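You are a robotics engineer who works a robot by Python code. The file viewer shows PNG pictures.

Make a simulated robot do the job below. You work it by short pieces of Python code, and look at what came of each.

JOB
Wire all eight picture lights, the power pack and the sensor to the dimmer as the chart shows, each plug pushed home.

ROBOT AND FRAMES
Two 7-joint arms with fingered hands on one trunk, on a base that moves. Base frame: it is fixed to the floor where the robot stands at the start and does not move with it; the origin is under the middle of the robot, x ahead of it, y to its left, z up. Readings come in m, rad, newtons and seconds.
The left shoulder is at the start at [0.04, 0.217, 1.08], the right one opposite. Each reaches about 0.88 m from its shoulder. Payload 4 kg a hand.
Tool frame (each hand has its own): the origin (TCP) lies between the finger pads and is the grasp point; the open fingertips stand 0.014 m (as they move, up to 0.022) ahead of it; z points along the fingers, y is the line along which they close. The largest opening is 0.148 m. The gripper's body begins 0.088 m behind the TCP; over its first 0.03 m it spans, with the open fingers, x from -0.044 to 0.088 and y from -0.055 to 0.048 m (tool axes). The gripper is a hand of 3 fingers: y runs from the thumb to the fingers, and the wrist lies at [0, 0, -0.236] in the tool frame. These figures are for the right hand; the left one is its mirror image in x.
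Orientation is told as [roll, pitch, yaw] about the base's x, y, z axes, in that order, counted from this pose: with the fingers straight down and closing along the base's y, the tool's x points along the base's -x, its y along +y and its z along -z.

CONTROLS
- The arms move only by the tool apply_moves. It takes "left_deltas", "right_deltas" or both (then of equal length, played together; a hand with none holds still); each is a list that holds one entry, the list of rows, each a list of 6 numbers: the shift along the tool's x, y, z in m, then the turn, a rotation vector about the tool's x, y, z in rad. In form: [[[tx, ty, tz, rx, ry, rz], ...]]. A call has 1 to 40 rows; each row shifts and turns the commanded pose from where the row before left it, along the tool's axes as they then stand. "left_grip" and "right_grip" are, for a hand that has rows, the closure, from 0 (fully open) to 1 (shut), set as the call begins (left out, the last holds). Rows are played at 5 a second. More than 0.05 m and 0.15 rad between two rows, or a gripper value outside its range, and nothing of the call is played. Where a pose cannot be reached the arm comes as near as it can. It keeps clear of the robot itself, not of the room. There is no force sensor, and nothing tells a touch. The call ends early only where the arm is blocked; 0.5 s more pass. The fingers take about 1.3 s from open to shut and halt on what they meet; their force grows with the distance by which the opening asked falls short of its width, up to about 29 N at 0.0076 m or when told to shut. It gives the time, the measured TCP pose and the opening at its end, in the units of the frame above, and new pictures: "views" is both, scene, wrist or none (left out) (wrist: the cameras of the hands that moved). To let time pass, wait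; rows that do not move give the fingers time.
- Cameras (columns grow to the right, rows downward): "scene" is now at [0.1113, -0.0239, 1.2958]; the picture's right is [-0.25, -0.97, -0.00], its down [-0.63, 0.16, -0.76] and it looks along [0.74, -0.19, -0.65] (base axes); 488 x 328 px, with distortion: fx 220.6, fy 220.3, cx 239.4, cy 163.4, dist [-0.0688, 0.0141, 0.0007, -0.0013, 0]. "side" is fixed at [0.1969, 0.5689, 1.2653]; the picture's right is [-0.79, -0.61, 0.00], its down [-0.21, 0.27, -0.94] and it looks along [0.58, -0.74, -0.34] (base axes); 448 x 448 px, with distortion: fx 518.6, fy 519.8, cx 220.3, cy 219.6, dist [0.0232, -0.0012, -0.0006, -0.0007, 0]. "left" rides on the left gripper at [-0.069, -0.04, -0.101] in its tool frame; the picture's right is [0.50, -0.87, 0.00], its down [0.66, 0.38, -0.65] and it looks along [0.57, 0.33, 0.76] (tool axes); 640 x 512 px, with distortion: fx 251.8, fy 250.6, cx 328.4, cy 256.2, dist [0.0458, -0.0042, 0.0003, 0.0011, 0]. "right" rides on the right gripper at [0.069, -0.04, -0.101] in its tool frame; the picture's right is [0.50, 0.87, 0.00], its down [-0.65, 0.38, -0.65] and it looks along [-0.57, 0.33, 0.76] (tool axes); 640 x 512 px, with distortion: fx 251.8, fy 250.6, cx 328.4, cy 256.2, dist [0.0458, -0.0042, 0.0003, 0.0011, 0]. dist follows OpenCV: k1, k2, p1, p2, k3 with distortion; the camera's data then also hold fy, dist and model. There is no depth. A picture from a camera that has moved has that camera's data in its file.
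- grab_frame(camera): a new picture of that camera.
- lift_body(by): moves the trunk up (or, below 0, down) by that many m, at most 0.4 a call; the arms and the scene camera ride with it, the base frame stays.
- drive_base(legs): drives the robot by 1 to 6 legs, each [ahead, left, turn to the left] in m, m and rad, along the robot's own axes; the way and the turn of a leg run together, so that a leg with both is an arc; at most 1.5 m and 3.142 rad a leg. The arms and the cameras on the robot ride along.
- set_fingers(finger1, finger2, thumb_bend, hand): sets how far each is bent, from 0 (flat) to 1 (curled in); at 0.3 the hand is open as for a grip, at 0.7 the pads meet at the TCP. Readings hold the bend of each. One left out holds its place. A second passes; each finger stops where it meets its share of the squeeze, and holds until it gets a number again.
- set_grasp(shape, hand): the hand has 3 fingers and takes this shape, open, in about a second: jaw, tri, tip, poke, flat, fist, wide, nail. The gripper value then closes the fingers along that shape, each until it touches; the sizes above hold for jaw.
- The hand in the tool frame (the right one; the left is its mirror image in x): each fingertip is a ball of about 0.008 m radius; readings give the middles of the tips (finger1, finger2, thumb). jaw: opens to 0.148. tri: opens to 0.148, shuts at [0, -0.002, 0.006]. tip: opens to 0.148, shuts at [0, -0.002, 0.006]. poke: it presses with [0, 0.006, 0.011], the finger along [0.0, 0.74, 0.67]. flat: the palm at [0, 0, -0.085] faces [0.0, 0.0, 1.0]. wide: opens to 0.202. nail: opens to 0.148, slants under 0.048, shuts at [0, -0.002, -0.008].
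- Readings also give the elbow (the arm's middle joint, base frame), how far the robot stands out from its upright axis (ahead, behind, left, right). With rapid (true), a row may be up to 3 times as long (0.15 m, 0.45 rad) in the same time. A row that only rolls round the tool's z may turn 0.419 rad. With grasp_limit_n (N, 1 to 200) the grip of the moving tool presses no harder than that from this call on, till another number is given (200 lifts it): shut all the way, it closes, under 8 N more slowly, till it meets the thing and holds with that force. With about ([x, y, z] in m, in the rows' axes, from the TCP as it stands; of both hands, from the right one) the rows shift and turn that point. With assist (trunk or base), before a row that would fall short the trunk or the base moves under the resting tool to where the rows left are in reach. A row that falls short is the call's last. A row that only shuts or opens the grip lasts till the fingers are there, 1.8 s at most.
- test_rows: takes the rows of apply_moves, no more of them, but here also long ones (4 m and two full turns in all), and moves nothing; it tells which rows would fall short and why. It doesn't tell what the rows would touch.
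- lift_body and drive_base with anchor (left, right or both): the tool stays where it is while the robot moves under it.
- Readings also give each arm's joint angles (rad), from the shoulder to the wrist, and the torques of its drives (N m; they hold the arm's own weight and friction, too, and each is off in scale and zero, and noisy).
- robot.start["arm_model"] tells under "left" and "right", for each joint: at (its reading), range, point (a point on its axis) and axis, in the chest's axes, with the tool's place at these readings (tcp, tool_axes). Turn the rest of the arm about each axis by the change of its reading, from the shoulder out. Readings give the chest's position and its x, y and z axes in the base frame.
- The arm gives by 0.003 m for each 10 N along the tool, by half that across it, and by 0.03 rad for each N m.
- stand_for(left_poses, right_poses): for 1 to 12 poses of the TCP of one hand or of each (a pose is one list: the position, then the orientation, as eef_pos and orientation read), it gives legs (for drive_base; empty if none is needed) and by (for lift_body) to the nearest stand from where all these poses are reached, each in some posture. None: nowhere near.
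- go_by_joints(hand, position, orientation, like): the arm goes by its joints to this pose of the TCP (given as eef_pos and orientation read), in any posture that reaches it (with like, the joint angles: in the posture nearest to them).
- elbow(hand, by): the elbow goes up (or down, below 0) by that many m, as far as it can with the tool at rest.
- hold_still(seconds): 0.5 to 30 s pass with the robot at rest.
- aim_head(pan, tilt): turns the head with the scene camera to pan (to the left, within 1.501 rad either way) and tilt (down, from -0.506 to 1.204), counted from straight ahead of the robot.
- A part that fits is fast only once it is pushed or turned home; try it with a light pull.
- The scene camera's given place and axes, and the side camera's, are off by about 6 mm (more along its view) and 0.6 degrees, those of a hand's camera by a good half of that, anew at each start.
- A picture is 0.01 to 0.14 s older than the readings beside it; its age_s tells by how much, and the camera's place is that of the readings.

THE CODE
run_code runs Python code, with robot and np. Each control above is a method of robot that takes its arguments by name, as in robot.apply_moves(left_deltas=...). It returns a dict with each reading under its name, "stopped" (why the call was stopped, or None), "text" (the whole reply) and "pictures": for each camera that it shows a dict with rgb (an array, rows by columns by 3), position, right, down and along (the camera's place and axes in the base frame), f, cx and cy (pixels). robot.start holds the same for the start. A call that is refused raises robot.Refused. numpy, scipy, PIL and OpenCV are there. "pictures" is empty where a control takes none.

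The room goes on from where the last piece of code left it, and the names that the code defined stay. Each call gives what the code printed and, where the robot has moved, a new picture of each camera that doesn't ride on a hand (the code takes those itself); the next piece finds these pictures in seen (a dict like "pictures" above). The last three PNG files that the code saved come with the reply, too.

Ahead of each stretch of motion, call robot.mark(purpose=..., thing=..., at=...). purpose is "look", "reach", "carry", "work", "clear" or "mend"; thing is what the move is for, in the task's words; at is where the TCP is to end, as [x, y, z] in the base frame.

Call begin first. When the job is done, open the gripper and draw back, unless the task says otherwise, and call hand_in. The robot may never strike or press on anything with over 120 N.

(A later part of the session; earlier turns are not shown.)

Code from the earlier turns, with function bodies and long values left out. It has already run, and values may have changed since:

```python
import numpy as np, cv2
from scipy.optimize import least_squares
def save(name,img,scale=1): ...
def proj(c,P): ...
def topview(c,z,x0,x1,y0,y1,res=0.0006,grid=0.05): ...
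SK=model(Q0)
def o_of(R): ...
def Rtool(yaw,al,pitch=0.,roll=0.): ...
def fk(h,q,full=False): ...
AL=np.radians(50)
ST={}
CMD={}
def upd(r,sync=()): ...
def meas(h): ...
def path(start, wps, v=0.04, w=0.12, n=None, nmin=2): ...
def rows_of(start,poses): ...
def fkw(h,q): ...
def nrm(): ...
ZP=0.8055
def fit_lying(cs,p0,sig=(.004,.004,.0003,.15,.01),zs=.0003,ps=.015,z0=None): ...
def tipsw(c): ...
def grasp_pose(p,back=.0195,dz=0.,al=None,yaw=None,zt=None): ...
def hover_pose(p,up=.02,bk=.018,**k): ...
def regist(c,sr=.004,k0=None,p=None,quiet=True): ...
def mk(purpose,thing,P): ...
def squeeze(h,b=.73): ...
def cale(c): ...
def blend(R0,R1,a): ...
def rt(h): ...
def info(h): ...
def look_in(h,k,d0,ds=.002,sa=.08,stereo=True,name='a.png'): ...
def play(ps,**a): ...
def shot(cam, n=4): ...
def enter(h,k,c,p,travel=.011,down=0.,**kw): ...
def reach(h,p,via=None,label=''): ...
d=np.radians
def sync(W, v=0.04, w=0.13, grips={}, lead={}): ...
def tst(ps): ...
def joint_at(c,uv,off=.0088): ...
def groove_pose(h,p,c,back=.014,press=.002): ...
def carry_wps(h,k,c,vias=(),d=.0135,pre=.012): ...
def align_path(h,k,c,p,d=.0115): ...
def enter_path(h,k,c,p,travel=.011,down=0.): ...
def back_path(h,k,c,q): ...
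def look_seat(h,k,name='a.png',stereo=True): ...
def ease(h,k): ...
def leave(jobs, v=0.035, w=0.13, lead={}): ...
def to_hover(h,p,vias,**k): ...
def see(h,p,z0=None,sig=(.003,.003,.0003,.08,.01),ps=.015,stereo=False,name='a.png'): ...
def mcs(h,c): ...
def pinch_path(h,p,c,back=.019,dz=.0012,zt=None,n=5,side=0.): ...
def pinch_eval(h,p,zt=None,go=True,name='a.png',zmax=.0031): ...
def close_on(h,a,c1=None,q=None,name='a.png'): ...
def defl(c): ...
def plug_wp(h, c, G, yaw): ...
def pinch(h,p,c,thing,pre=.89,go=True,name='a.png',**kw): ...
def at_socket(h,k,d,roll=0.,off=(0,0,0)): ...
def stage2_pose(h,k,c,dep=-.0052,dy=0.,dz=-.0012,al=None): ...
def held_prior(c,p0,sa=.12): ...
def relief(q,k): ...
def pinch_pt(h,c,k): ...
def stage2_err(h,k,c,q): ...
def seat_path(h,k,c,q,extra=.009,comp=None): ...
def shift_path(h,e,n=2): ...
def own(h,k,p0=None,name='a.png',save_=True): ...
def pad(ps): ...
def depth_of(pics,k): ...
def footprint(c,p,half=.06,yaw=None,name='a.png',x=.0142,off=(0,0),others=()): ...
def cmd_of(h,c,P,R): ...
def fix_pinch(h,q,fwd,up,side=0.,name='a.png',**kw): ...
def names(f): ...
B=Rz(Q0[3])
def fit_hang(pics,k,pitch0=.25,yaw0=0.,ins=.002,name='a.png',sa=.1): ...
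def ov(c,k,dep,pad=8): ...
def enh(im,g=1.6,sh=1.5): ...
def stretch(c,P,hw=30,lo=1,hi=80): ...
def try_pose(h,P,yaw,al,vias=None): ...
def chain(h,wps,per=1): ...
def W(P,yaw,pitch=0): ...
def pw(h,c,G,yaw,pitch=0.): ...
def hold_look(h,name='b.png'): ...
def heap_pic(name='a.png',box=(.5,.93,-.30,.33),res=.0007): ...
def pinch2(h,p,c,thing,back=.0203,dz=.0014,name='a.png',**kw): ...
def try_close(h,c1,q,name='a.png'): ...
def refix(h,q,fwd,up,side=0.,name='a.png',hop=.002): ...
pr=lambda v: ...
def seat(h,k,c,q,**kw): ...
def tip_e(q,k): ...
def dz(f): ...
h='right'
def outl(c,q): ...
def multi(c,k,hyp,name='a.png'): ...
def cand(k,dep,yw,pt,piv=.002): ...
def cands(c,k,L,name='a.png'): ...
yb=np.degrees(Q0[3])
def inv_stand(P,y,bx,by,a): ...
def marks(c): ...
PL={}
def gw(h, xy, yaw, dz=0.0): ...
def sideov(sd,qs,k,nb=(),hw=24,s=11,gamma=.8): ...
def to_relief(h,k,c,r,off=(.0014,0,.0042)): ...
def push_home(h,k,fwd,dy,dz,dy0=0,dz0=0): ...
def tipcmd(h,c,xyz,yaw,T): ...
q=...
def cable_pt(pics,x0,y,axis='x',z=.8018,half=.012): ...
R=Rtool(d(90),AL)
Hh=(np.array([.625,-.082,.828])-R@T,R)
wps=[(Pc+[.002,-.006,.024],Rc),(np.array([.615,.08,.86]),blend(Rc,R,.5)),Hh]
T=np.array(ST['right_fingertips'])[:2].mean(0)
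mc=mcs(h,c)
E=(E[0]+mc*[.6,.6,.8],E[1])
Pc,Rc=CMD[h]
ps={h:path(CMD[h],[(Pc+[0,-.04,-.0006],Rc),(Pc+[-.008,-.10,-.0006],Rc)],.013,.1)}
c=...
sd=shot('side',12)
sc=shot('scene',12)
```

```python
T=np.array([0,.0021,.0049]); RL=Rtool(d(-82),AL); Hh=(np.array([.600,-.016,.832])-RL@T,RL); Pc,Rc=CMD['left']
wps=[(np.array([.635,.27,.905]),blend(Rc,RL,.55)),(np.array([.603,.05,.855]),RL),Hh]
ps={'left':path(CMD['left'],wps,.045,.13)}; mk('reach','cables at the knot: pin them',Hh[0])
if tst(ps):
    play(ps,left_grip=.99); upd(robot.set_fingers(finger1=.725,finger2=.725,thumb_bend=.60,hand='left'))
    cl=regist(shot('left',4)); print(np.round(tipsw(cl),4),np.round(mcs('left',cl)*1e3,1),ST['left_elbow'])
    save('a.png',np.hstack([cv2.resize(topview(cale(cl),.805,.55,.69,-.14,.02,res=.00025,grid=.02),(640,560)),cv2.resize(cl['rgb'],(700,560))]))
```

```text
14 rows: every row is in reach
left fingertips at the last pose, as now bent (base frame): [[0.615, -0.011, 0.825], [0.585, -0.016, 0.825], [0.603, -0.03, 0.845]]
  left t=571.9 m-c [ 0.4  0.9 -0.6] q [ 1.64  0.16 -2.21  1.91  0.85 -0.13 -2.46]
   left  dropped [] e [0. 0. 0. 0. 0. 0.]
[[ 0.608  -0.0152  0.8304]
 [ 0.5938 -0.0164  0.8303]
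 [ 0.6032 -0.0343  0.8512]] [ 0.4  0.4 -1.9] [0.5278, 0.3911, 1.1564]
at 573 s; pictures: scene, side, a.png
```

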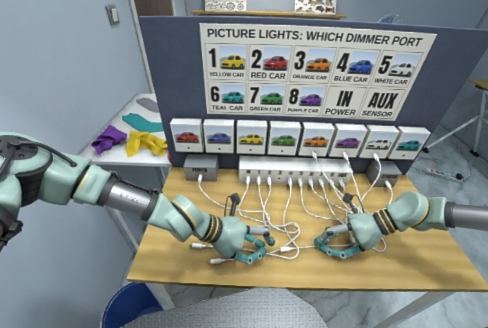

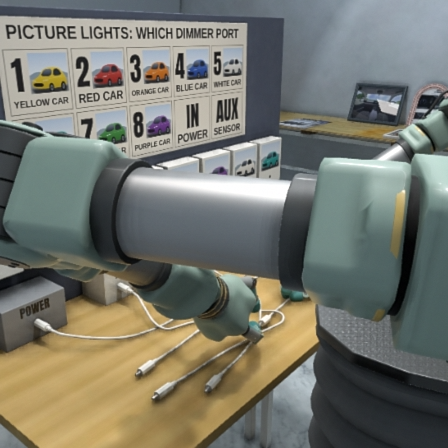

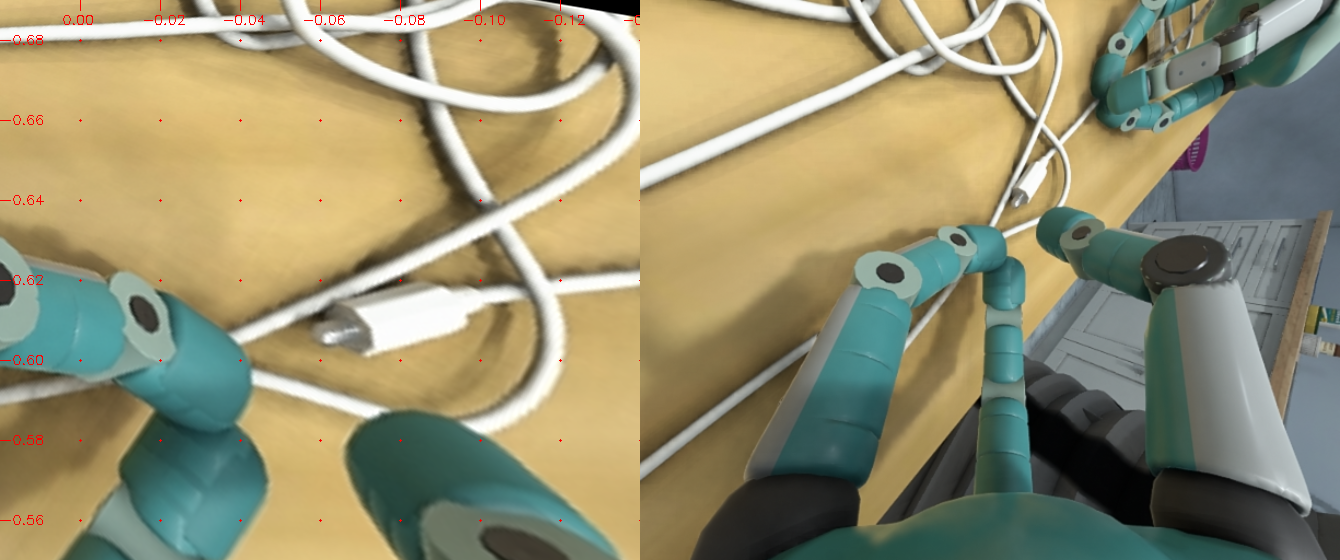

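```python
T=np.array(ST['left_fingertips'])[:2].mean(0); mc=mcs('left',cl); E=tipcmd('left',cl,(.600,-.021,.8100),-82,T); E=(E[0]+mc*[.5,.5,.7],E[1])
mk('work','cables at the knot: pin them',E[0]); play({'left':path(CMD['left'],[E],n=4)})
Pc,Rc=CMD[h]; mk('work','cable end for port 3: draw it out',Pc+[0,-.08,0])
ps={h:path(CMD[h],[(Pc+[.001,-.08,0],Rc)],.012,.1)}
if tst(ps):
    play(ps); cl=regist(shot('left',4)); c=regist(shot(h,4)); print(np.round(tipsw(cl),4),np.round(tipsw(c),4))
    save('a.png',np.hstack([cv2.resize(topview(cale(cl),.805,.55,.69,-.20,-.04,res=.00025,grid=.02),(640,560)),cv2.resize(c['rgb'],(700,560))]))
```

```text
left t=574.3 m-c [ 1.2  0.2 -1.4] q [ 1.57  0.15 -2.2   1.86  0.81 -0.13 -2.48]
9 rows: every row is in reach
right fingertips at the last pose, as now bent (base frame): [[0.629, -0.263, 0.809], [0.618, -0.263, 0.809], [0.623, -0.247, 0.824]]
  right t=576.6 m-c [ 2.5 -1.5  0.4] q [ 1.55  1.61 -2.17  1.73 -0.85  1.04 -2.15]
   left  dropped [] e [0. 0. 0. 0. 0. 0.]
   right  dropped [] e [0. 0. 0. 0. 0. 0.]
[[ 0.6059 -0.0197  0.8087]
 [ 0.5943 -0.0226  0.809 ]
 [ 0.6024 -0.0408  0.8289]] [[ 0.627  -0.2634  0.8087]
 [ 0.617  -0.2637  0.8084]
 [ 0.6225 -0.2473  0.8255]]
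at 577 s; pictures: scene, side, a.png
```

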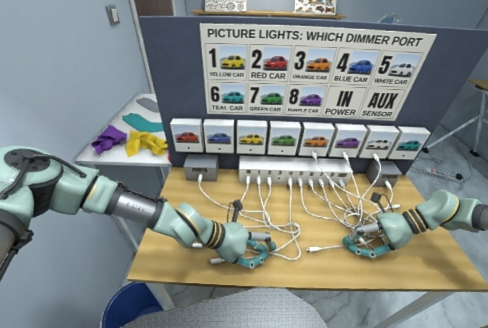

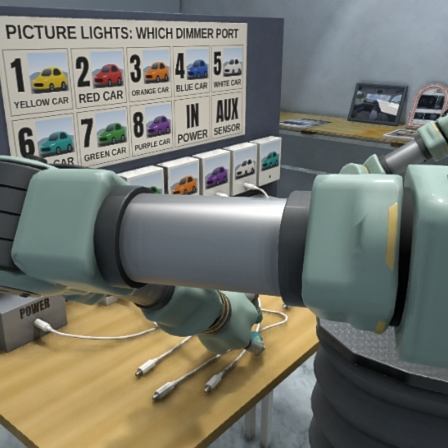

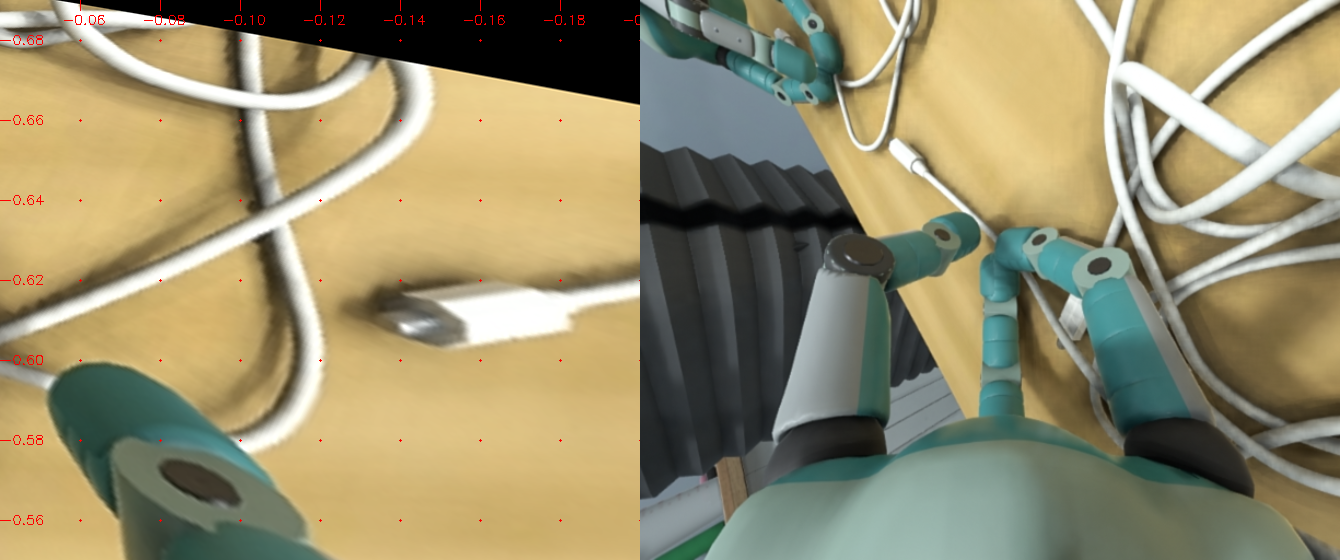

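```python
PL['e'],cs=fit_lying([c,cl],np.array([.611,-.143,ZP,d(98),0]),sig=(.004,.004,.0003,.1,.02),ps=.03)
r_=fk('left',np.array(ST['left_joint angles']),True); print(len(r_),[np.shape(x) for x in r_]); dz('fk'); dz('fkw'); print(robot.start['arm_model']['right']['range'])
p=PL['e'].copy(); p[2]=ZP; p[4]=0
chain(h,[hover_pose(p),grasp_pose(p),W((.63,-.15,.85),80),W((.68,-.125,.87),45),W((.76,-.095,.85),10),W((.83,-.09,.83),yb)])
```

```text
edges [88, 35] sd mm [0.12 0.19 0.11] deg [0.4 0.6]
front [ 0.6088 -0.1477  0.8069] yaw 97.4 pitch 4.2
4 [(3,), (3, 3), (7, 3), (7, 3)]
fk (h, q, full=False) AM h BINARY_SUBSCR =>m; np eye|self 3 CALL =>R; np zeros|self 3 CALL =>t; BUILD_LIST =>pts; BUILD_LIST =>axs; range 7 CALL GET_ITER to L2 =>i; np array|self m 'point' BINARY_SUBSCR i BINARY_SUBSCR CALL =>p; np array|self m 'axis' BINARY_SUBSCR i BINARY_SUBSCR CALL =>a, a; np linalg norm|self a CALL / =>a; pts append|self R, p @ t + CALL POP_TOP axs append|self R, a @ CALL POP_TOP cv2 Rodrigues|self a, q i BINARY_SUBSCR m 'at' BINARY_SUBSCR i BINARY_SUBSCR - * CALL 0 BINARY_SUBSCR =>Ri, R; p, Ri p @ - @ t + =>t, R; Ri @ =>R; to L1 END_FOR POP_TOP R np array|self m 'tcp' BINARY_SUBSCR CALL @ t + =>P, R; np array|self m 'tool_axes' BINARY_SUBSCR CALL T @ =>Rt; full TO_BOOL to L3 P, Rt np array|self pts CALL np array|self axs CALL BUILD_TUPLE RETURN_VALUE P, Rt BUILD_TUPLE RETURN_VALUE
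fkw (h, q) chestT CALL UNPACK_SEQUENCE =>c, A; fk h, q True CALL UNPACK_SEQUENCE =>p, r; =>pts, ax; c, A p @ + A, r @ pts, A T @ c + BUILD_TUPLE RETURN_VALUE
[[-1.15192, 2.96706], [-0.40143, 2.56563], [-2.56563, 2.56563], [0.03491, 2.51327], [-2.86234, 2.86234], [-2.86234, 2.86234], [-3.00197, 3.00197]]
6 right hand would fall short: row 5, 6 (row 5: joint 1, 2 at its end (1 is at the shoulder); short by 0.007 m and 0.052 rad; another posture of the arm reaches the last pose; with assist the robot looks for a place from which the rows are in reach)
at 577 s; pictures: scene, side
```

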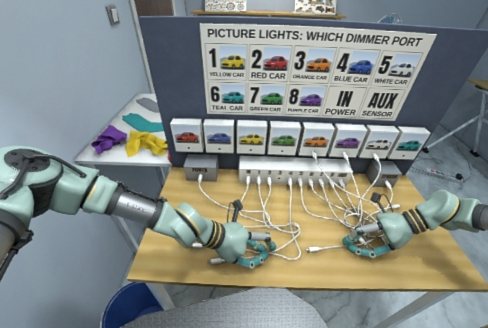

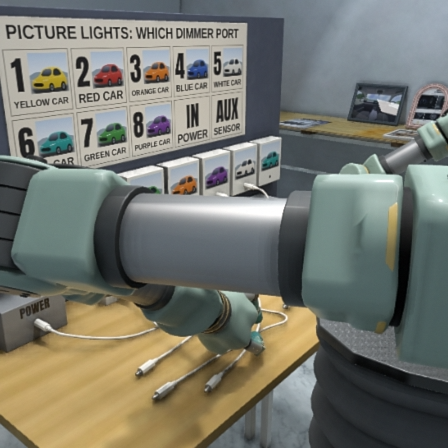

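```python
from scipy.spatial.transform import Rotation as Rot
lim={hh:np.array(robot.start['arm_model'][hh]['range']) for hh in('left','right')}
def ik2(h,P,R,q0,marg=.12):
    def f(q):
        p,r,_=fkw(h,q); return np.r_[(p-P)*100,Rot.from_matrix(R.T@r).as_rotvec()*20,(q-q0)*.25,np.clip(lim[h][:,0]+.35-q,0,None)*1.,np.clip(q-lim[h][:,1]+.35,0,None)*1.]
    s=least_squares(f,np.clip(q0,lim[h][:,0]+marg+1e-3,lim[h][:,1]-marg-1e-3),bounds=(lim[h][:,0]+marg,lim[h][:,1]-marg),max_nfev=40); return s.x,np.linalg.norm(s.fun[:6])
way=path(hover_pose(p),[grasp_pose(p),W((.63,-.15,.85),80),W((.68,-.125,.87),45),W((.76,-.095,.85),10),W((.83,-.09,.83),yb)],.04,.15)
rng=np.random.default_rng(0); seen_=[]
for i in range(40):
    q0=rng.uniform(lim[h][:,0],lim[h][:,1]); q0[:4]=np.array([1.3,1.3,-1.8,2.0])+rng.normal(0,.5,4)
    q_,e_=ik2(h,*hover_pose(p),q0); q_,e_=ik2(h,*hover_pose(p),q_)
    if e_>.1 or any(np.abs(q_-s).max()<.4 for s in seen_): continue
    seen_.append(q_); qq=q_; worst=0; jump=0
    for P,R in way:
        qn,e2=ik2(h,P,R,qq); worst=max(worst,e2); jump=max(jump,np.abs(qn-qq).max()); qq=qn
    print(np.round(q_,2),'elbow',np.round(fkw(h,q_)[2][3],2),'-> worst %.2f jump %.2f'%(worst,jump),np.round(qq,2))
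```

```text
[ 1.57  1.51 -2.13  1.92  2.68 -0.94  1.72] elbow [ 0.44 -0.5   1.13] -> worst 7.14 jump 1.74 [ 0.39  0.48 -0.41  2.05  2.56  1.87  0.16]
[ 1.29  1.52 -1.83  1.92 -0.99  0.96 -1.9 ] elbow [ 0.44 -0.5   1.13] -> worst 5.64 jump 1.21 [ 1.85  0.62 -2.45  1.93 -2.74  1.19  1.71]
[ 0.72  1.52 -1.23  1.92  2.63 -0.99  1.79] elbow [ 0.43 -0.5   1.12] -> worst 7.14 jump 1.74 [ 0.39  0.48 -0.41  2.05  2.56  1.87  0.16]
[ 0.69  1.52 -1.2   1.92 -1.04  0.99 -1.88] elbow [ 0.43 -0.5   1.12] -> worst 5.64 jump 1.21 [ 1.85  0.62 -2.45  1.93 -2.74  1.19  1.71]
[-1.03  2.43 -0.4   1.92  0.59  1.09  2.88] elbow [ 0.6  -0.33  1.26] -> worst 8.05 jump 0.32 [-1.03  2.45  0.16  2.14  2.74  0.93  2.48]
[ 1.16  1.52 -1.69  1.92  2.66 -0.97  1.76] elbow [ 0.43 -0.5   1.12] -> worst 7.14 jump 1.74 [ 0.39  0.48 -0.41  2.05  2.56  1.87  0.16]
at 577 s; pictures: none, as the robot has not moved
```

```python
def tq(h,wps,v=.045,w=.14):
    ps=path(CMD[h],wps,v,w); r=robot.test_rows(**{h+'_deltas':[rows_of(CMD[h],ps)[:40]]}); return len(ps),r['text'].split('\n')[0][:150]
Pc,Rc=CMD[h]; pre=[(Pc+[0,.005,.02],Rc),hover_pose(p),grasp_pose(p)]
for pit in(0,8,15,22,30):
    for mid in((.66,-.13,.86),(.68,-.08,.86),(.70,-.17,.86)):
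        w_=pre+[W((.62,-.155,.84),85,pit*.4),W(mid,50,pit),W((.75,-.095,.86),15,pit*.4),W((.83,-.09,.83),yb)]
        print(pit,mid,tq(h,w_))
```

```text
0 (0.66, -0.13, 0.86) (17, 'right hand would fall short: row 15, 16, 17 (row 15: joint 1, 2 at its end (1 is at the shoulder); short by 0.005 m and 0.017 rad; another posture of ')
0 (0.68, -0.08, 0.86) (17, 'right hand would fall short: row 15, 16, 17 (row 15: joint 1, 2 at its end (1 is at the shoulder); short by 0.005 m and 0.017 rad; another posture of ')
0 (0.7, -0.17, 0.86) (17, 'right hand would fall short: row 15, 16, 17 (row 15: joint 1, 2 at its end (1 is at the shoulder); short by 0.006 m and 0.035 rad; another posture of ')
8 (0.66, -0.13, 0.86) (17, 'right hand would fall short: row 15, 16, 17 (row 15: joint 1, 2 at its end (1 is at the shoulder); short by 0.027 m and 0.122 rad; another posture of ')
8 (0.68, -0.08, 0.86) (17, 'right hand would fall short: row 15, 16, 17 (row 15: joint 1, 2 at its end (1 is at the shoulder); short by 0.027 m and 0.122 rad; another posture of ')
8 (0.7, -0.17, 0.86) (17, 'right hand would fall short: row 15, 16, 17 (row 15: joint 1, 2 at its end (1 is at the shoulder); short by 0.024 m and 0.122 rad; another posture of ')
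15 (0.66, -0.13, 0.86) (18, 'every row is in reach')
15 (0.68, -0.08, 0.86) (18, 'every row is in reach')
15 (0.7, -0.17, 0.86) (18, 'every row is in reach')
22 (0.66, -0.13, 0.86) (18, 'every row is in reach')
22 (0.68, -0.08, 0.86) (18, 'every row is in reach')
22 (0.7, -0.17, 0.86) (18, 'every row is in reach')
30 (0.66, -0.13, 0.86) (19, 'every row is in reach')
30 (0.68, -0.08, 0.86) (19, 'every row is in reach')
30 (0.7, -0.17, 0.86) (19, 'every row is in reach')
at 577 s; pictures: scene, side
```

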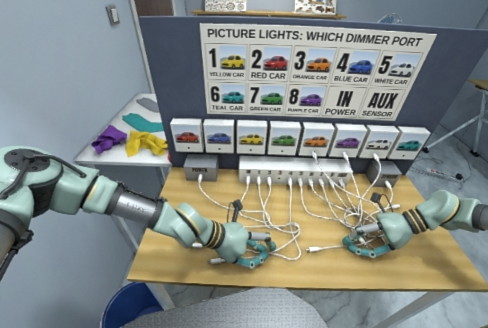

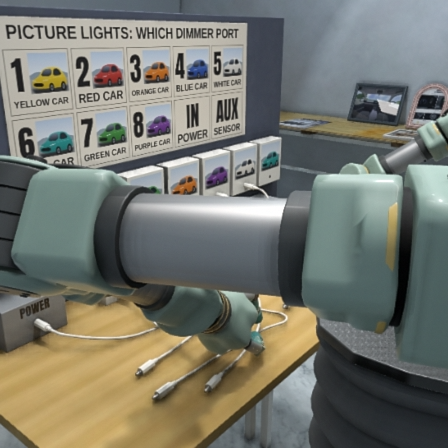

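```python
Pl,Rl=CMD['left']; Pc,Rc=CMD[h]; Hh=hover_pose(p)
ps=sync({'left':[(Pl+[0,.004,.025],Rl),(np.array([.615,.14,.90]),blend(Rl,old_left:=Rtool(d(-5),AL),.15))],h:[(Pc+[0,.004,.016],Rc),Hh]},v=.03)
mk('reach','cable end for port 3',Hh[0])
if tst(ps):
    play(ps,right_grip=.884,left_grip=.87)
    mk('clear','cables at the knot',(.665,.47,.95))
    r=upd(robot.go_by_joints(hand='left',position=[.665,.47,.95],orientation=list(o_of(old_left)),like=[0.597,.958,-.398,2.122,1.347,-1.487,-2.316])); CMD['left']=meas('left'); print(r.get('stopped'),ST['left_elbow'],ST['left_joint angles'])
    c,PL['e']=see(h,p,sig=(.004,.004,.0003,.1,.01))
```

```text
8 rows: every row is in reach
left fingertips at the last pose, as now bent (base frame): [[0.622, 0.139, 0.895], [0.611, 0.134, 0.896], [0.623, 0.118, 0.916]]
right fingertips at the last pose, as now bent (base frame): [[0.619, -0.183, 0.83], [0.609, -0.185, 0.83], [0.613, -0.168, 0.846]]
  left t=579.8 m-c [ 0.8  0.2 -0.7] q [ 1.89  0.51 -2.39  2.09  0.83  0.01 -2.48]
  right t=579.8 m-c [ 2.2 -1.3 -0.5] q [ 1.53  1.5  -2.1   1.89 -0.94  0.96 -1.95]
None [0.2487, 0.5787, 0.9809] [0.572, 0.955, -0.375, 2.112, 1.344, -1.464, -2.346]
   right  dropped [] e [0. 0. 0. 0. 0. 0.]
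   edges [125] sd mm [0.23 0.28 0.31] deg [0.5 0.7]
front [ 0.6075 -0.139   0.8054] yaw 85.8 pitch -0.1
at 584 s; pictures: scene, side, a.png
```

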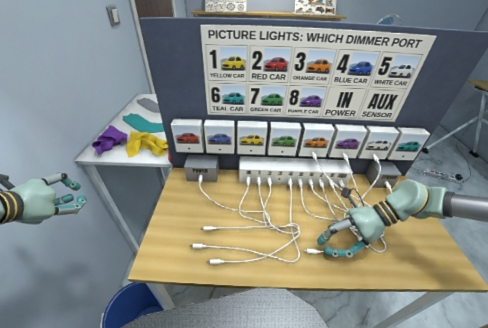

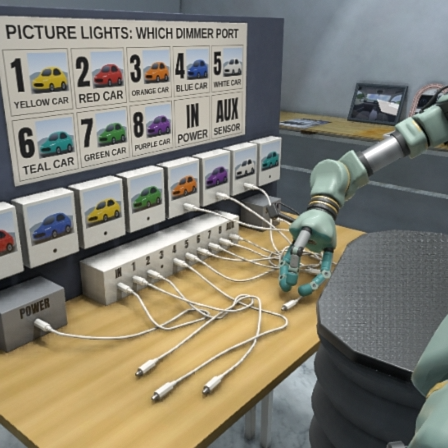

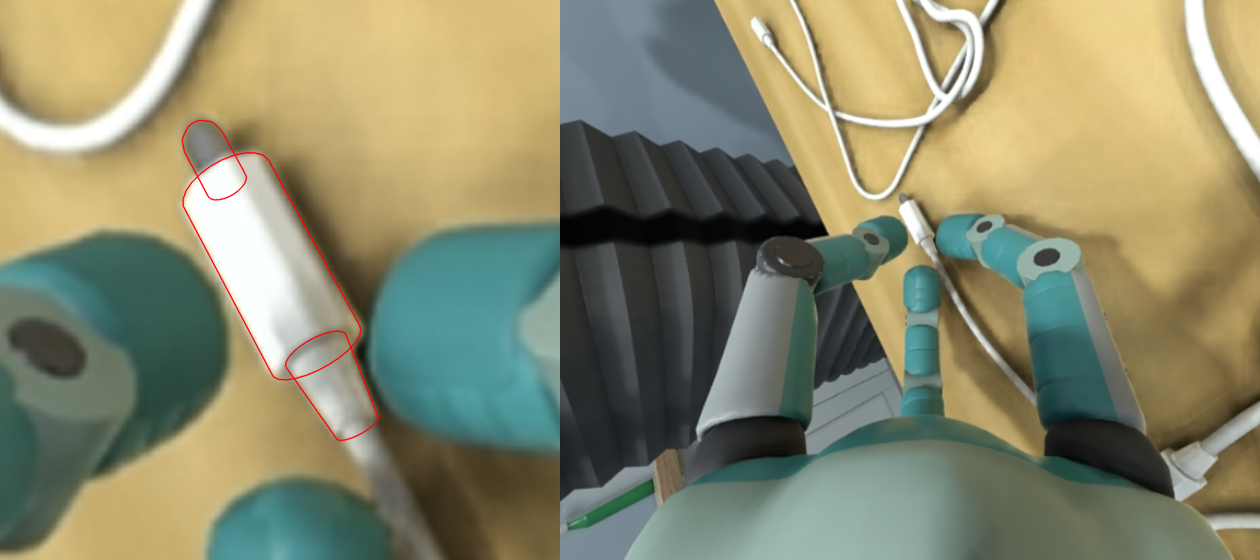

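```python
c,q,ok=pinch2(h,PL['e'],c,'cable end for port 3',back=.0198,dz=.0005); print(ok)
```

```text
settled m-c [ 2.  -0.5 -2.2]
  right t=585.5 m-c [2.2 0.2 1.9] q [ 1.46  1.52 -2.13  2.05 -0.91  0.56 -1.68]
   right  dropped [] e [0. 0. 0. 0. 0. 0.]
   edges [103] sd mm [0.17 0.22 0.28] deg [0.4 0.7]
front [ 0.6093 -0.139   0.8054] yaw 85.3 pitch 0.0
  settled m-c [ 2.1 -0.2  0.1]
  right before squeeze: behind 19.0 side -0.1 tips above axis 0.5 defl 2.9 yaw err 0.5
  NOT squeezed
   tips [[10.7, 3.0, 6.1], [-12.1, 2.1, 6.9], [0.1, -16.0, 6.7]]
   right  dropped [] e [0. 0. 0. 0. 0. 0.]
   edges [89] sd mm [0.27 0.37 0.46] deg [0.6 1. ]
front [ 0.6078 -0.1363  0.8038] yaw 84.8 pitch 0.5 | ahead 18.0 side 0.6 up -3.0 | alpha 49.5 yaw-in-hand 1.1
  after squeeze: defl 4.5
   r [10.8 11.5] t [2.8 4.2] z [6.1 6.9]
True
at 587 s; pictures: scene, side, a.png
```

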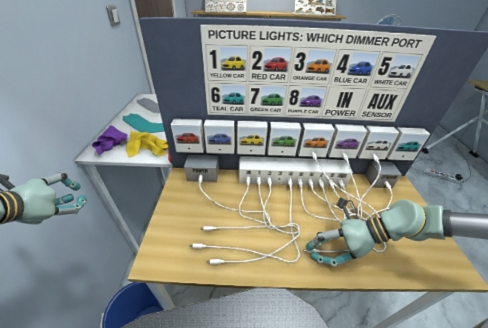

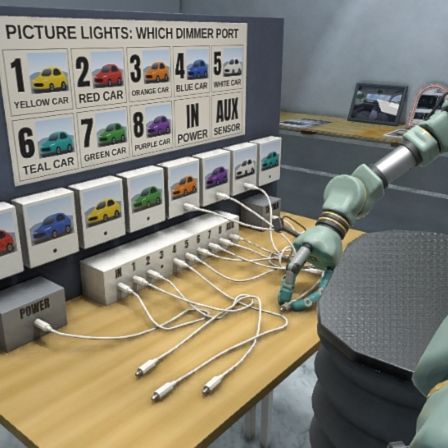

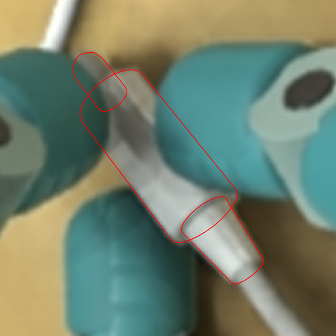

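```python
k='p3'; mk('carry','cable end for port 3',SK[k]-.033*nrm())
for pit in(16,22,10,28):
    v1=[pw(h,c,(.612,-.156,.835),80,pit*.4),pw(h,c,(.675,-.125,.872),50,pit),pw(h,c,(.765,-.095,.862),14,pit*.4)]
    ps={h:path(CMD[h],carry_wps(h,k,c,vias=v1),.03,.13)}
    if tst(ps): break
else: ps=None
if ps:
    play(ps); c,q=own(h,k); print(np.round(tip_e(q,k)*1e3,1),rt(h))
```

```text
15 rows: every row is in reach
right fingertips at the last pose, as now bent (base frame): [[0.833, -0.1, 0.832], [0.833, -0.077, 0.831], [0.845, -0.089, 0.846]]
  right t=591.0 m-c [2.5 0.1 0.5] q [ 1.46  0.85 -1.99  2.05  0.79 -1.54 -0.82]
   right p3,red,blue,yellow,green dropped [] e [ 1.4 -0.1 -1.2  1.6 -2.1 -0.8]
   edges [87] sd mm [0.35 0.31 0.48] deg [0.7 1.1]
   ahead 19.2 side 0.7 up -3.5 | alpha 49.7 yaw-in-hand -0.5 defl 2.1
   front vs p3: depth -11.4 side 2.2 up -3.9 | tip side 2.4 up -3.9 | yaw 1.4 pitch -0.2
[-1.9  2.4 -3.9] r [11.8 13.3] t [1.2 1.1] z [6.6 7.2]
at 591 s; pictures: scene, side, a.png
```

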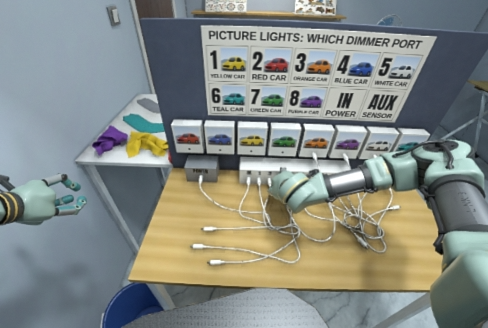

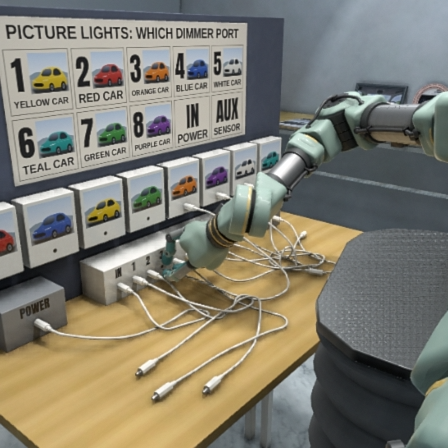

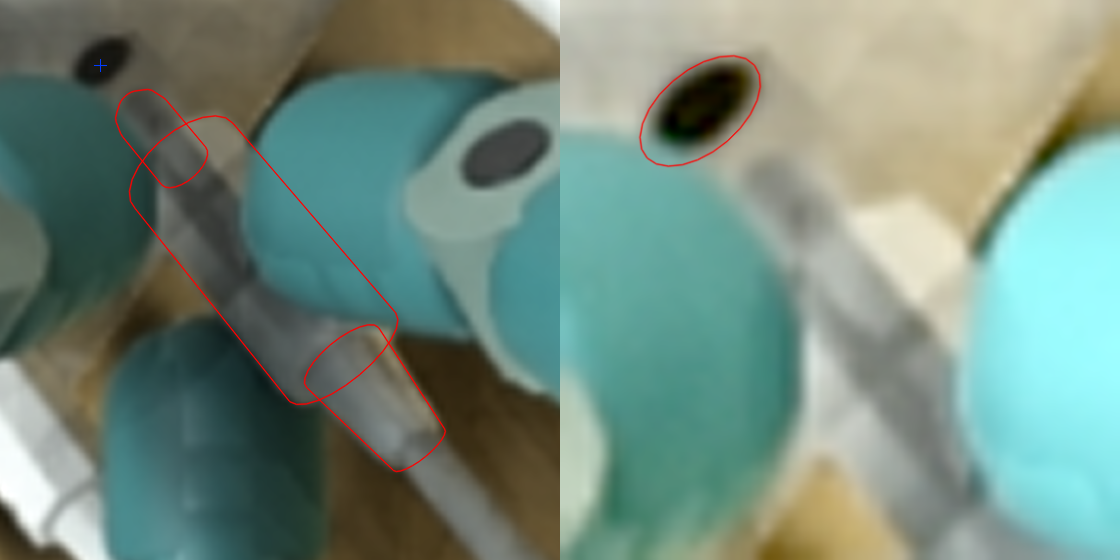

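```python
mc=mcs(h,c)@B; print(np.round(mc*1e3,1))
def nud(h,k,c,q,dep=-.0024,gain=.85):
    e=-tip_e(q,k)+[dep,0,0]; mc=mcs(h,c)@B
    cmd=e*gain+np.clip(mc-MCB,-.003,.003)*.6; play({h:shift_path(h,cmd,2)}); c,q=own(h,k); print('  tip',np.round(tip_e(q,k)*1e3,1),'m-c',np.round(mcs(h,c)@B*1e3,1)); return c,q
MCB=np.array([0,0,-.0005])
c,q=nud(h,k,c,q,gain=1.)
```

```text
[ 2.8  1.8 -1.2]
  right t=591.8 m-c [ 2.5 -1.3 -1.6] q [ 1.46  0.86 -1.98  2.05  0.8  -1.54 -0.83]
   right p3,red,blue,yellow,green dropped [] e [-0.4 -0.5  0.4  1.5 -1.2 -0.5]
   edges [84] sd mm [0.35 0.4  0.65] deg [1.1 1.8]
   ahead 19.2 side 0.8 up -3.5 | alpha 49.5 yaw-in-hand 0.3 defl 2.0
   front vs p3: depth -11.0 side -0.3 up -1.2 | tip side -0.2 up -1.2 | yaw 0.7 pitch -0.1
  tip [-1.5 -0.2 -1.2] m-c [ 0.4 -0.5 -1.9]
at 592 s; pictures: scene, side, a.png
```

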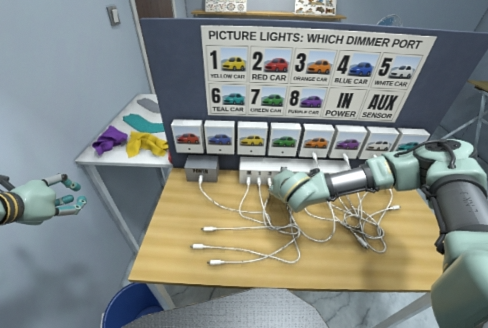

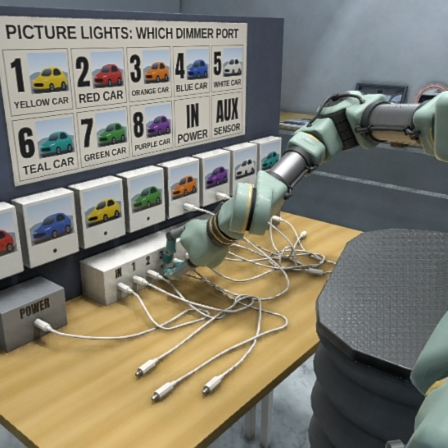

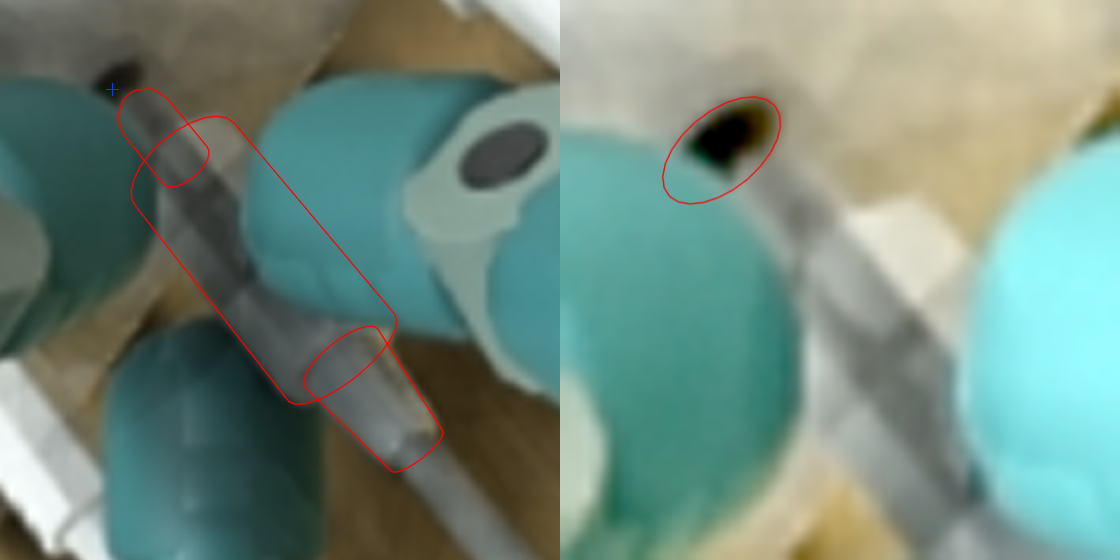

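```python
ps=enter_path(h,k,c,q,travel=.0088,down=.0005); mk('work','port 3 plug: insert',ps[-1][0]); play({h:ps}); c,q,_=look_in(h,k,-.005,stereo=False); print(rt(h),np.round(mcs(h,c)@B*1e3,1))
save('b.png',sideov(shot('side',8),[q],k,('p1','p2','p4')))
```

```text
right t=593.7 m-c [ 0.  -0.6  0.3] q [ 1.5   0.84 -2.01  2.03  0.83 -1.51 -0.83]
   right red,blue,yellow,green dropped [] e [ 0.3 -0.2 -1.1 -1.4 -0.3 -1.3]
   edges [81] sd mm [0.48 0.3  0.42] deg [1.8 2.9]
   front vs p3: depth -5.9 side 0.1 up -0.0 | tip side -0.2 up -0.1 | yaw -1.8 pitch -0.2
  defl 0.2 ahead 17.9 side 1.4 up -3.1 | alpha 49.2 yaw-in-hand 2.4 F 6.2 thumb gap 1.1
r [12.  14.1] t [-0.4 -0.3] z [7.1 7. ] [-1.1  1.3 -1.2]
at 594 s; pictures: scene, side, a.png, b.png
```

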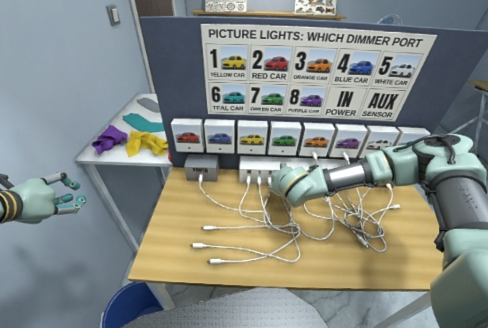

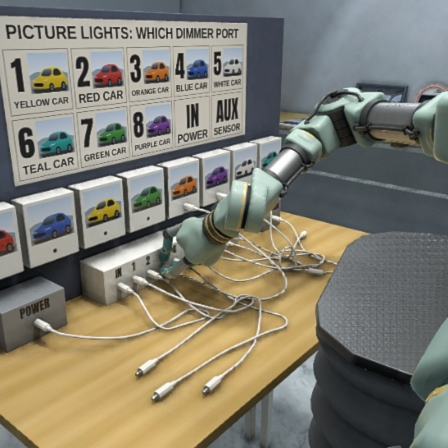

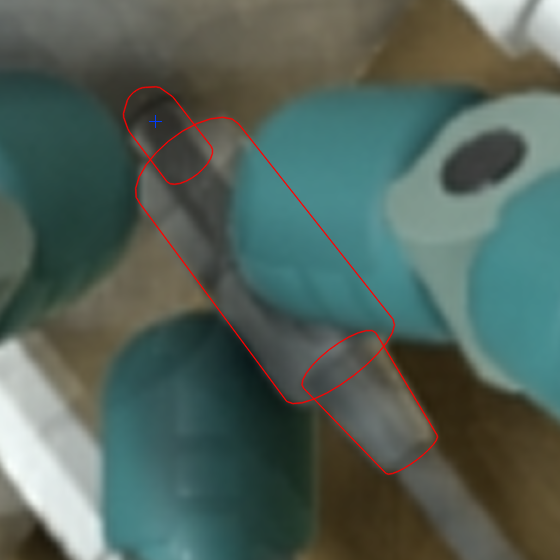

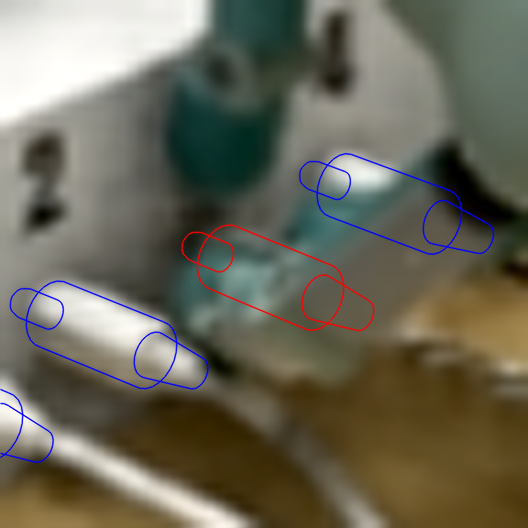

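```python
def back2(h,k,c,q,grip,off=(.0015,0,.0025)):
    ps=back_path(h,k,c,q); o=B@np.array(off); ps=ps[:2]+[(P+o*a,R) for (P,R),a in zip(ps[2:],(.25,.6,.88,1.))]
    play({h:ps[:1]}); play({h:ps[1:]},**{h+'_grip':grip}); return regist(shot(h,5))
c=back2(h,k,c,q,.868); qs=multi(c,k,((.02,.03,.004),(.10,.0,.004),(.18,-.03,.004))); save('b.png',sideov(shot('side',12),qs,k,('p2','p4')))
```

```text
right t=594.2 m-c [ 2.4 -0.7  0.1] q [ 1.5   0.84 -2.01  2.03  0.82 -1.52 -0.83]
  right t=596.5 m-c [ 0.4 -0.4 -0.4] q [ 1.48  0.85 -2.01  2.07  0.81 -1.57 -0.78]
   right red,blue,yellow,green dropped [] e [-0.8 -0.9  0.   0.2 -2.   1.7]
   edges [95] sd mm [0.35 0.23 0.4 ] deg [0.8 1.1]
   front vs p3: depth -5.5 side 0.2 up -0.2 | tip side 0.2 up 0.0 | yaw 0.1 pitch 1.1
   edges [97] sd mm [0.33 0.23 0.39] deg [0.8 1.1]
   front vs p3: depth -5.1 side 0.3 up -0.4 | tip side -0.0 up 0.4 | yaw -2.2 pitch 4.6
   edges [99] sd mm [0.32 0.23 0.39] deg [0.8 1.1]
   front vs p3: depth -4.8 side 0.4 up -0.6 | tip side -0.3 up 0.8 | yaw -4.5 pitch 8.2
[[-38.5, 0.2, -0.8], [-38.0, 1.6, -3.0], [-37.3, 3.0, -5.3]] pinch [-35.3   1.    1.2] [[-38.9, -14.5, -4.4], [-39.6, 17.7, -4.7], [-21.6, 1.4, 16.0]] m-c [-0.5  0.7 -1.6] 0.3 r [18.3 18.8] t [ 0.3 -0.1] z [5.8 5.7]
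at 596 s; pictures: scene, side, c.png, a.png, b.png
```

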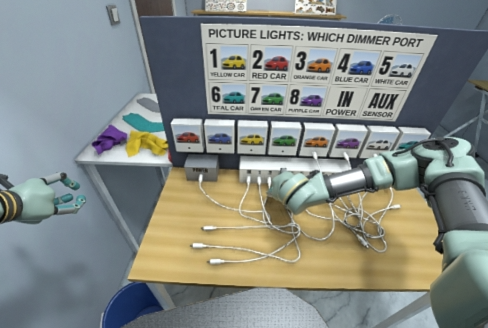

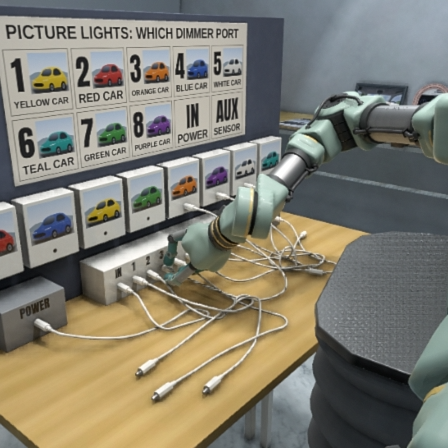

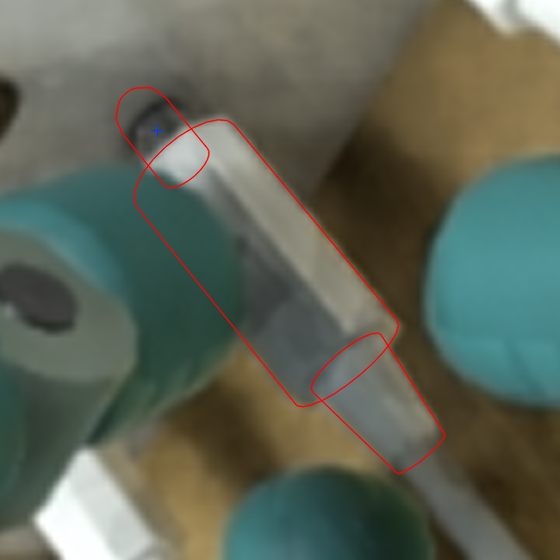

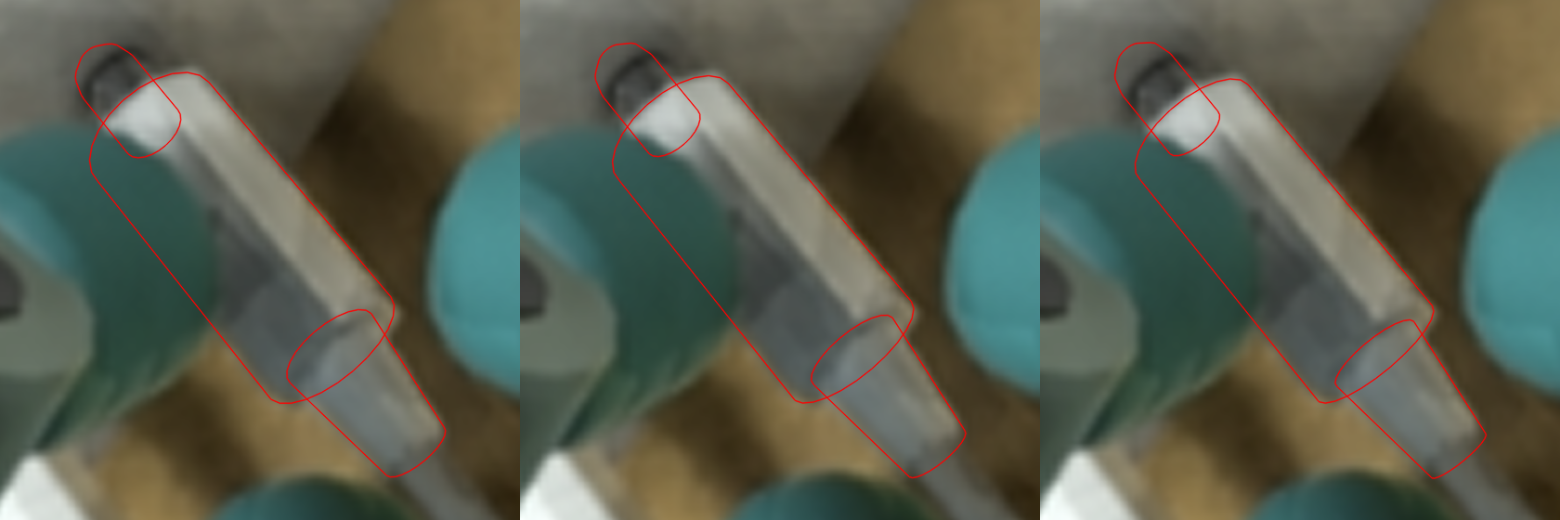

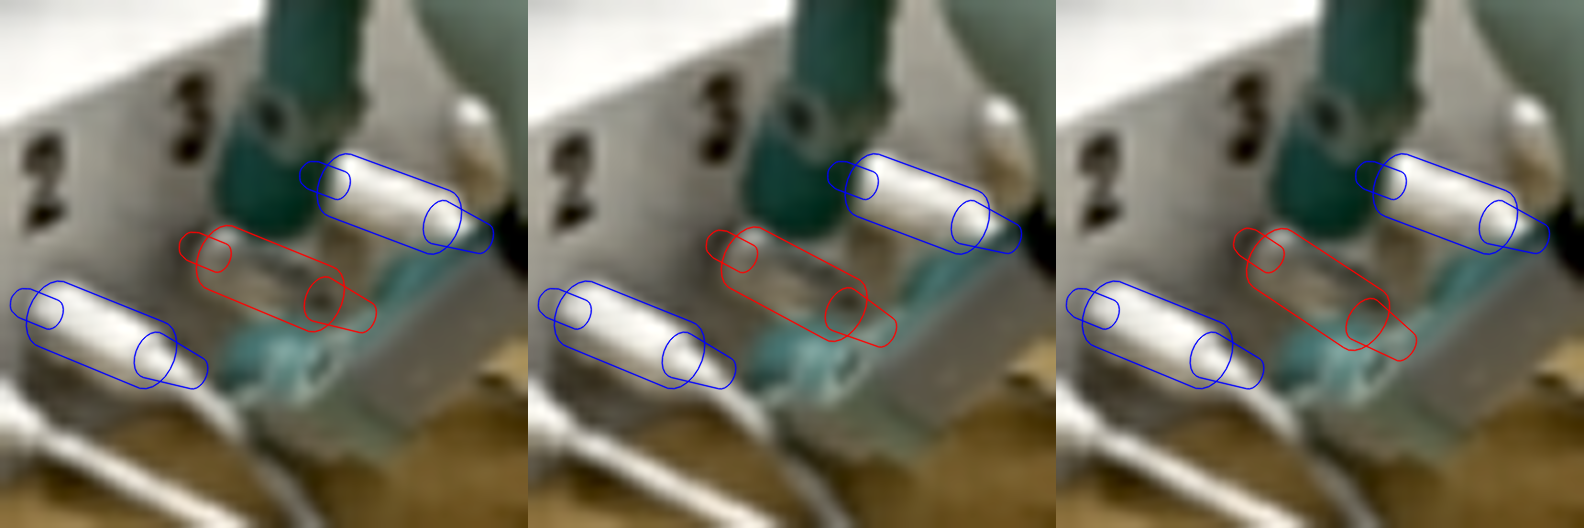

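```python
c,e=to_relief(h,k,c,(-38.2,.9,-2.0))
if np.abs(e).max()<.0015 and abs(e[2])<.0011:
    squeeze(h); c=regist(shot(h,5)); qs=multi(c,k,((-.09,.03,.004),(-.01,.0,.004),(.07,-.03,.004))); save('b.png',sideov(shot('side',12),qs,k,('p2','p4')))
```

```text
right t=597.2 m-c [ 1.8 -1.5  0. ] q [ 1.48  0.85 -2.01  2.08  0.81 -1.57 -0.78]
   right red,blue,yellow,green dropped [] e [-0.6 -0.8 -1.   0.  -0.2 -1.2]
  left to go [-0.2  0.2  0.5]
   tips [[7.6, 1.4, 3.7], [-7.1, 1.4, 4.2], [0.2, -17.9, 5.8]]
   right red,blue,yellow,green dropped [] e [ 0.1  0.   1.2 -1.3 -1.1  1.1]
   edges [40] sd mm [0.44 0.25 0.43] deg [0.8 1.2]
   front vs p3: depth -5.5 side 0.0 up 0.5 | tip side 0.6 up -0.2 | yaw 3.7 pitch -3.9
   edges [39] sd mm [0.49 0.24 0.43] deg [0.9 1.2]
   front vs p3: depth -5.1 side 0.2 up 0.2 | tip side 0.5 up 0.2 | yaw 1.5 pitch 0.2
   edges [38] sd mm [0.5  0.25 0.43] deg [0.9 1.2]
   front vs p3: depth -4.8 side 0.3 up -0.1 | tip side 0.2 up 0.6 | yaw -1.0 pitch 4.1
[[-38.3, -2.1, 2.7], [-38.1, -0.7, 0.0], [-37.7, 0.9, -2.5]] pinch [-38.5   0.7   1.5] [[-38.9, -6.5, 2.9], [-38.7, 8.2, 2.6], [-24.8, 1.0, 16.1]] m-c [-0.6 -0.7 -0.6] 3.1 r [7.3 6.8] t [2.6 2.3] z [3.7 4.2]
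at 598 s; pictures: scene, side, c.png, a.png, b.png
```

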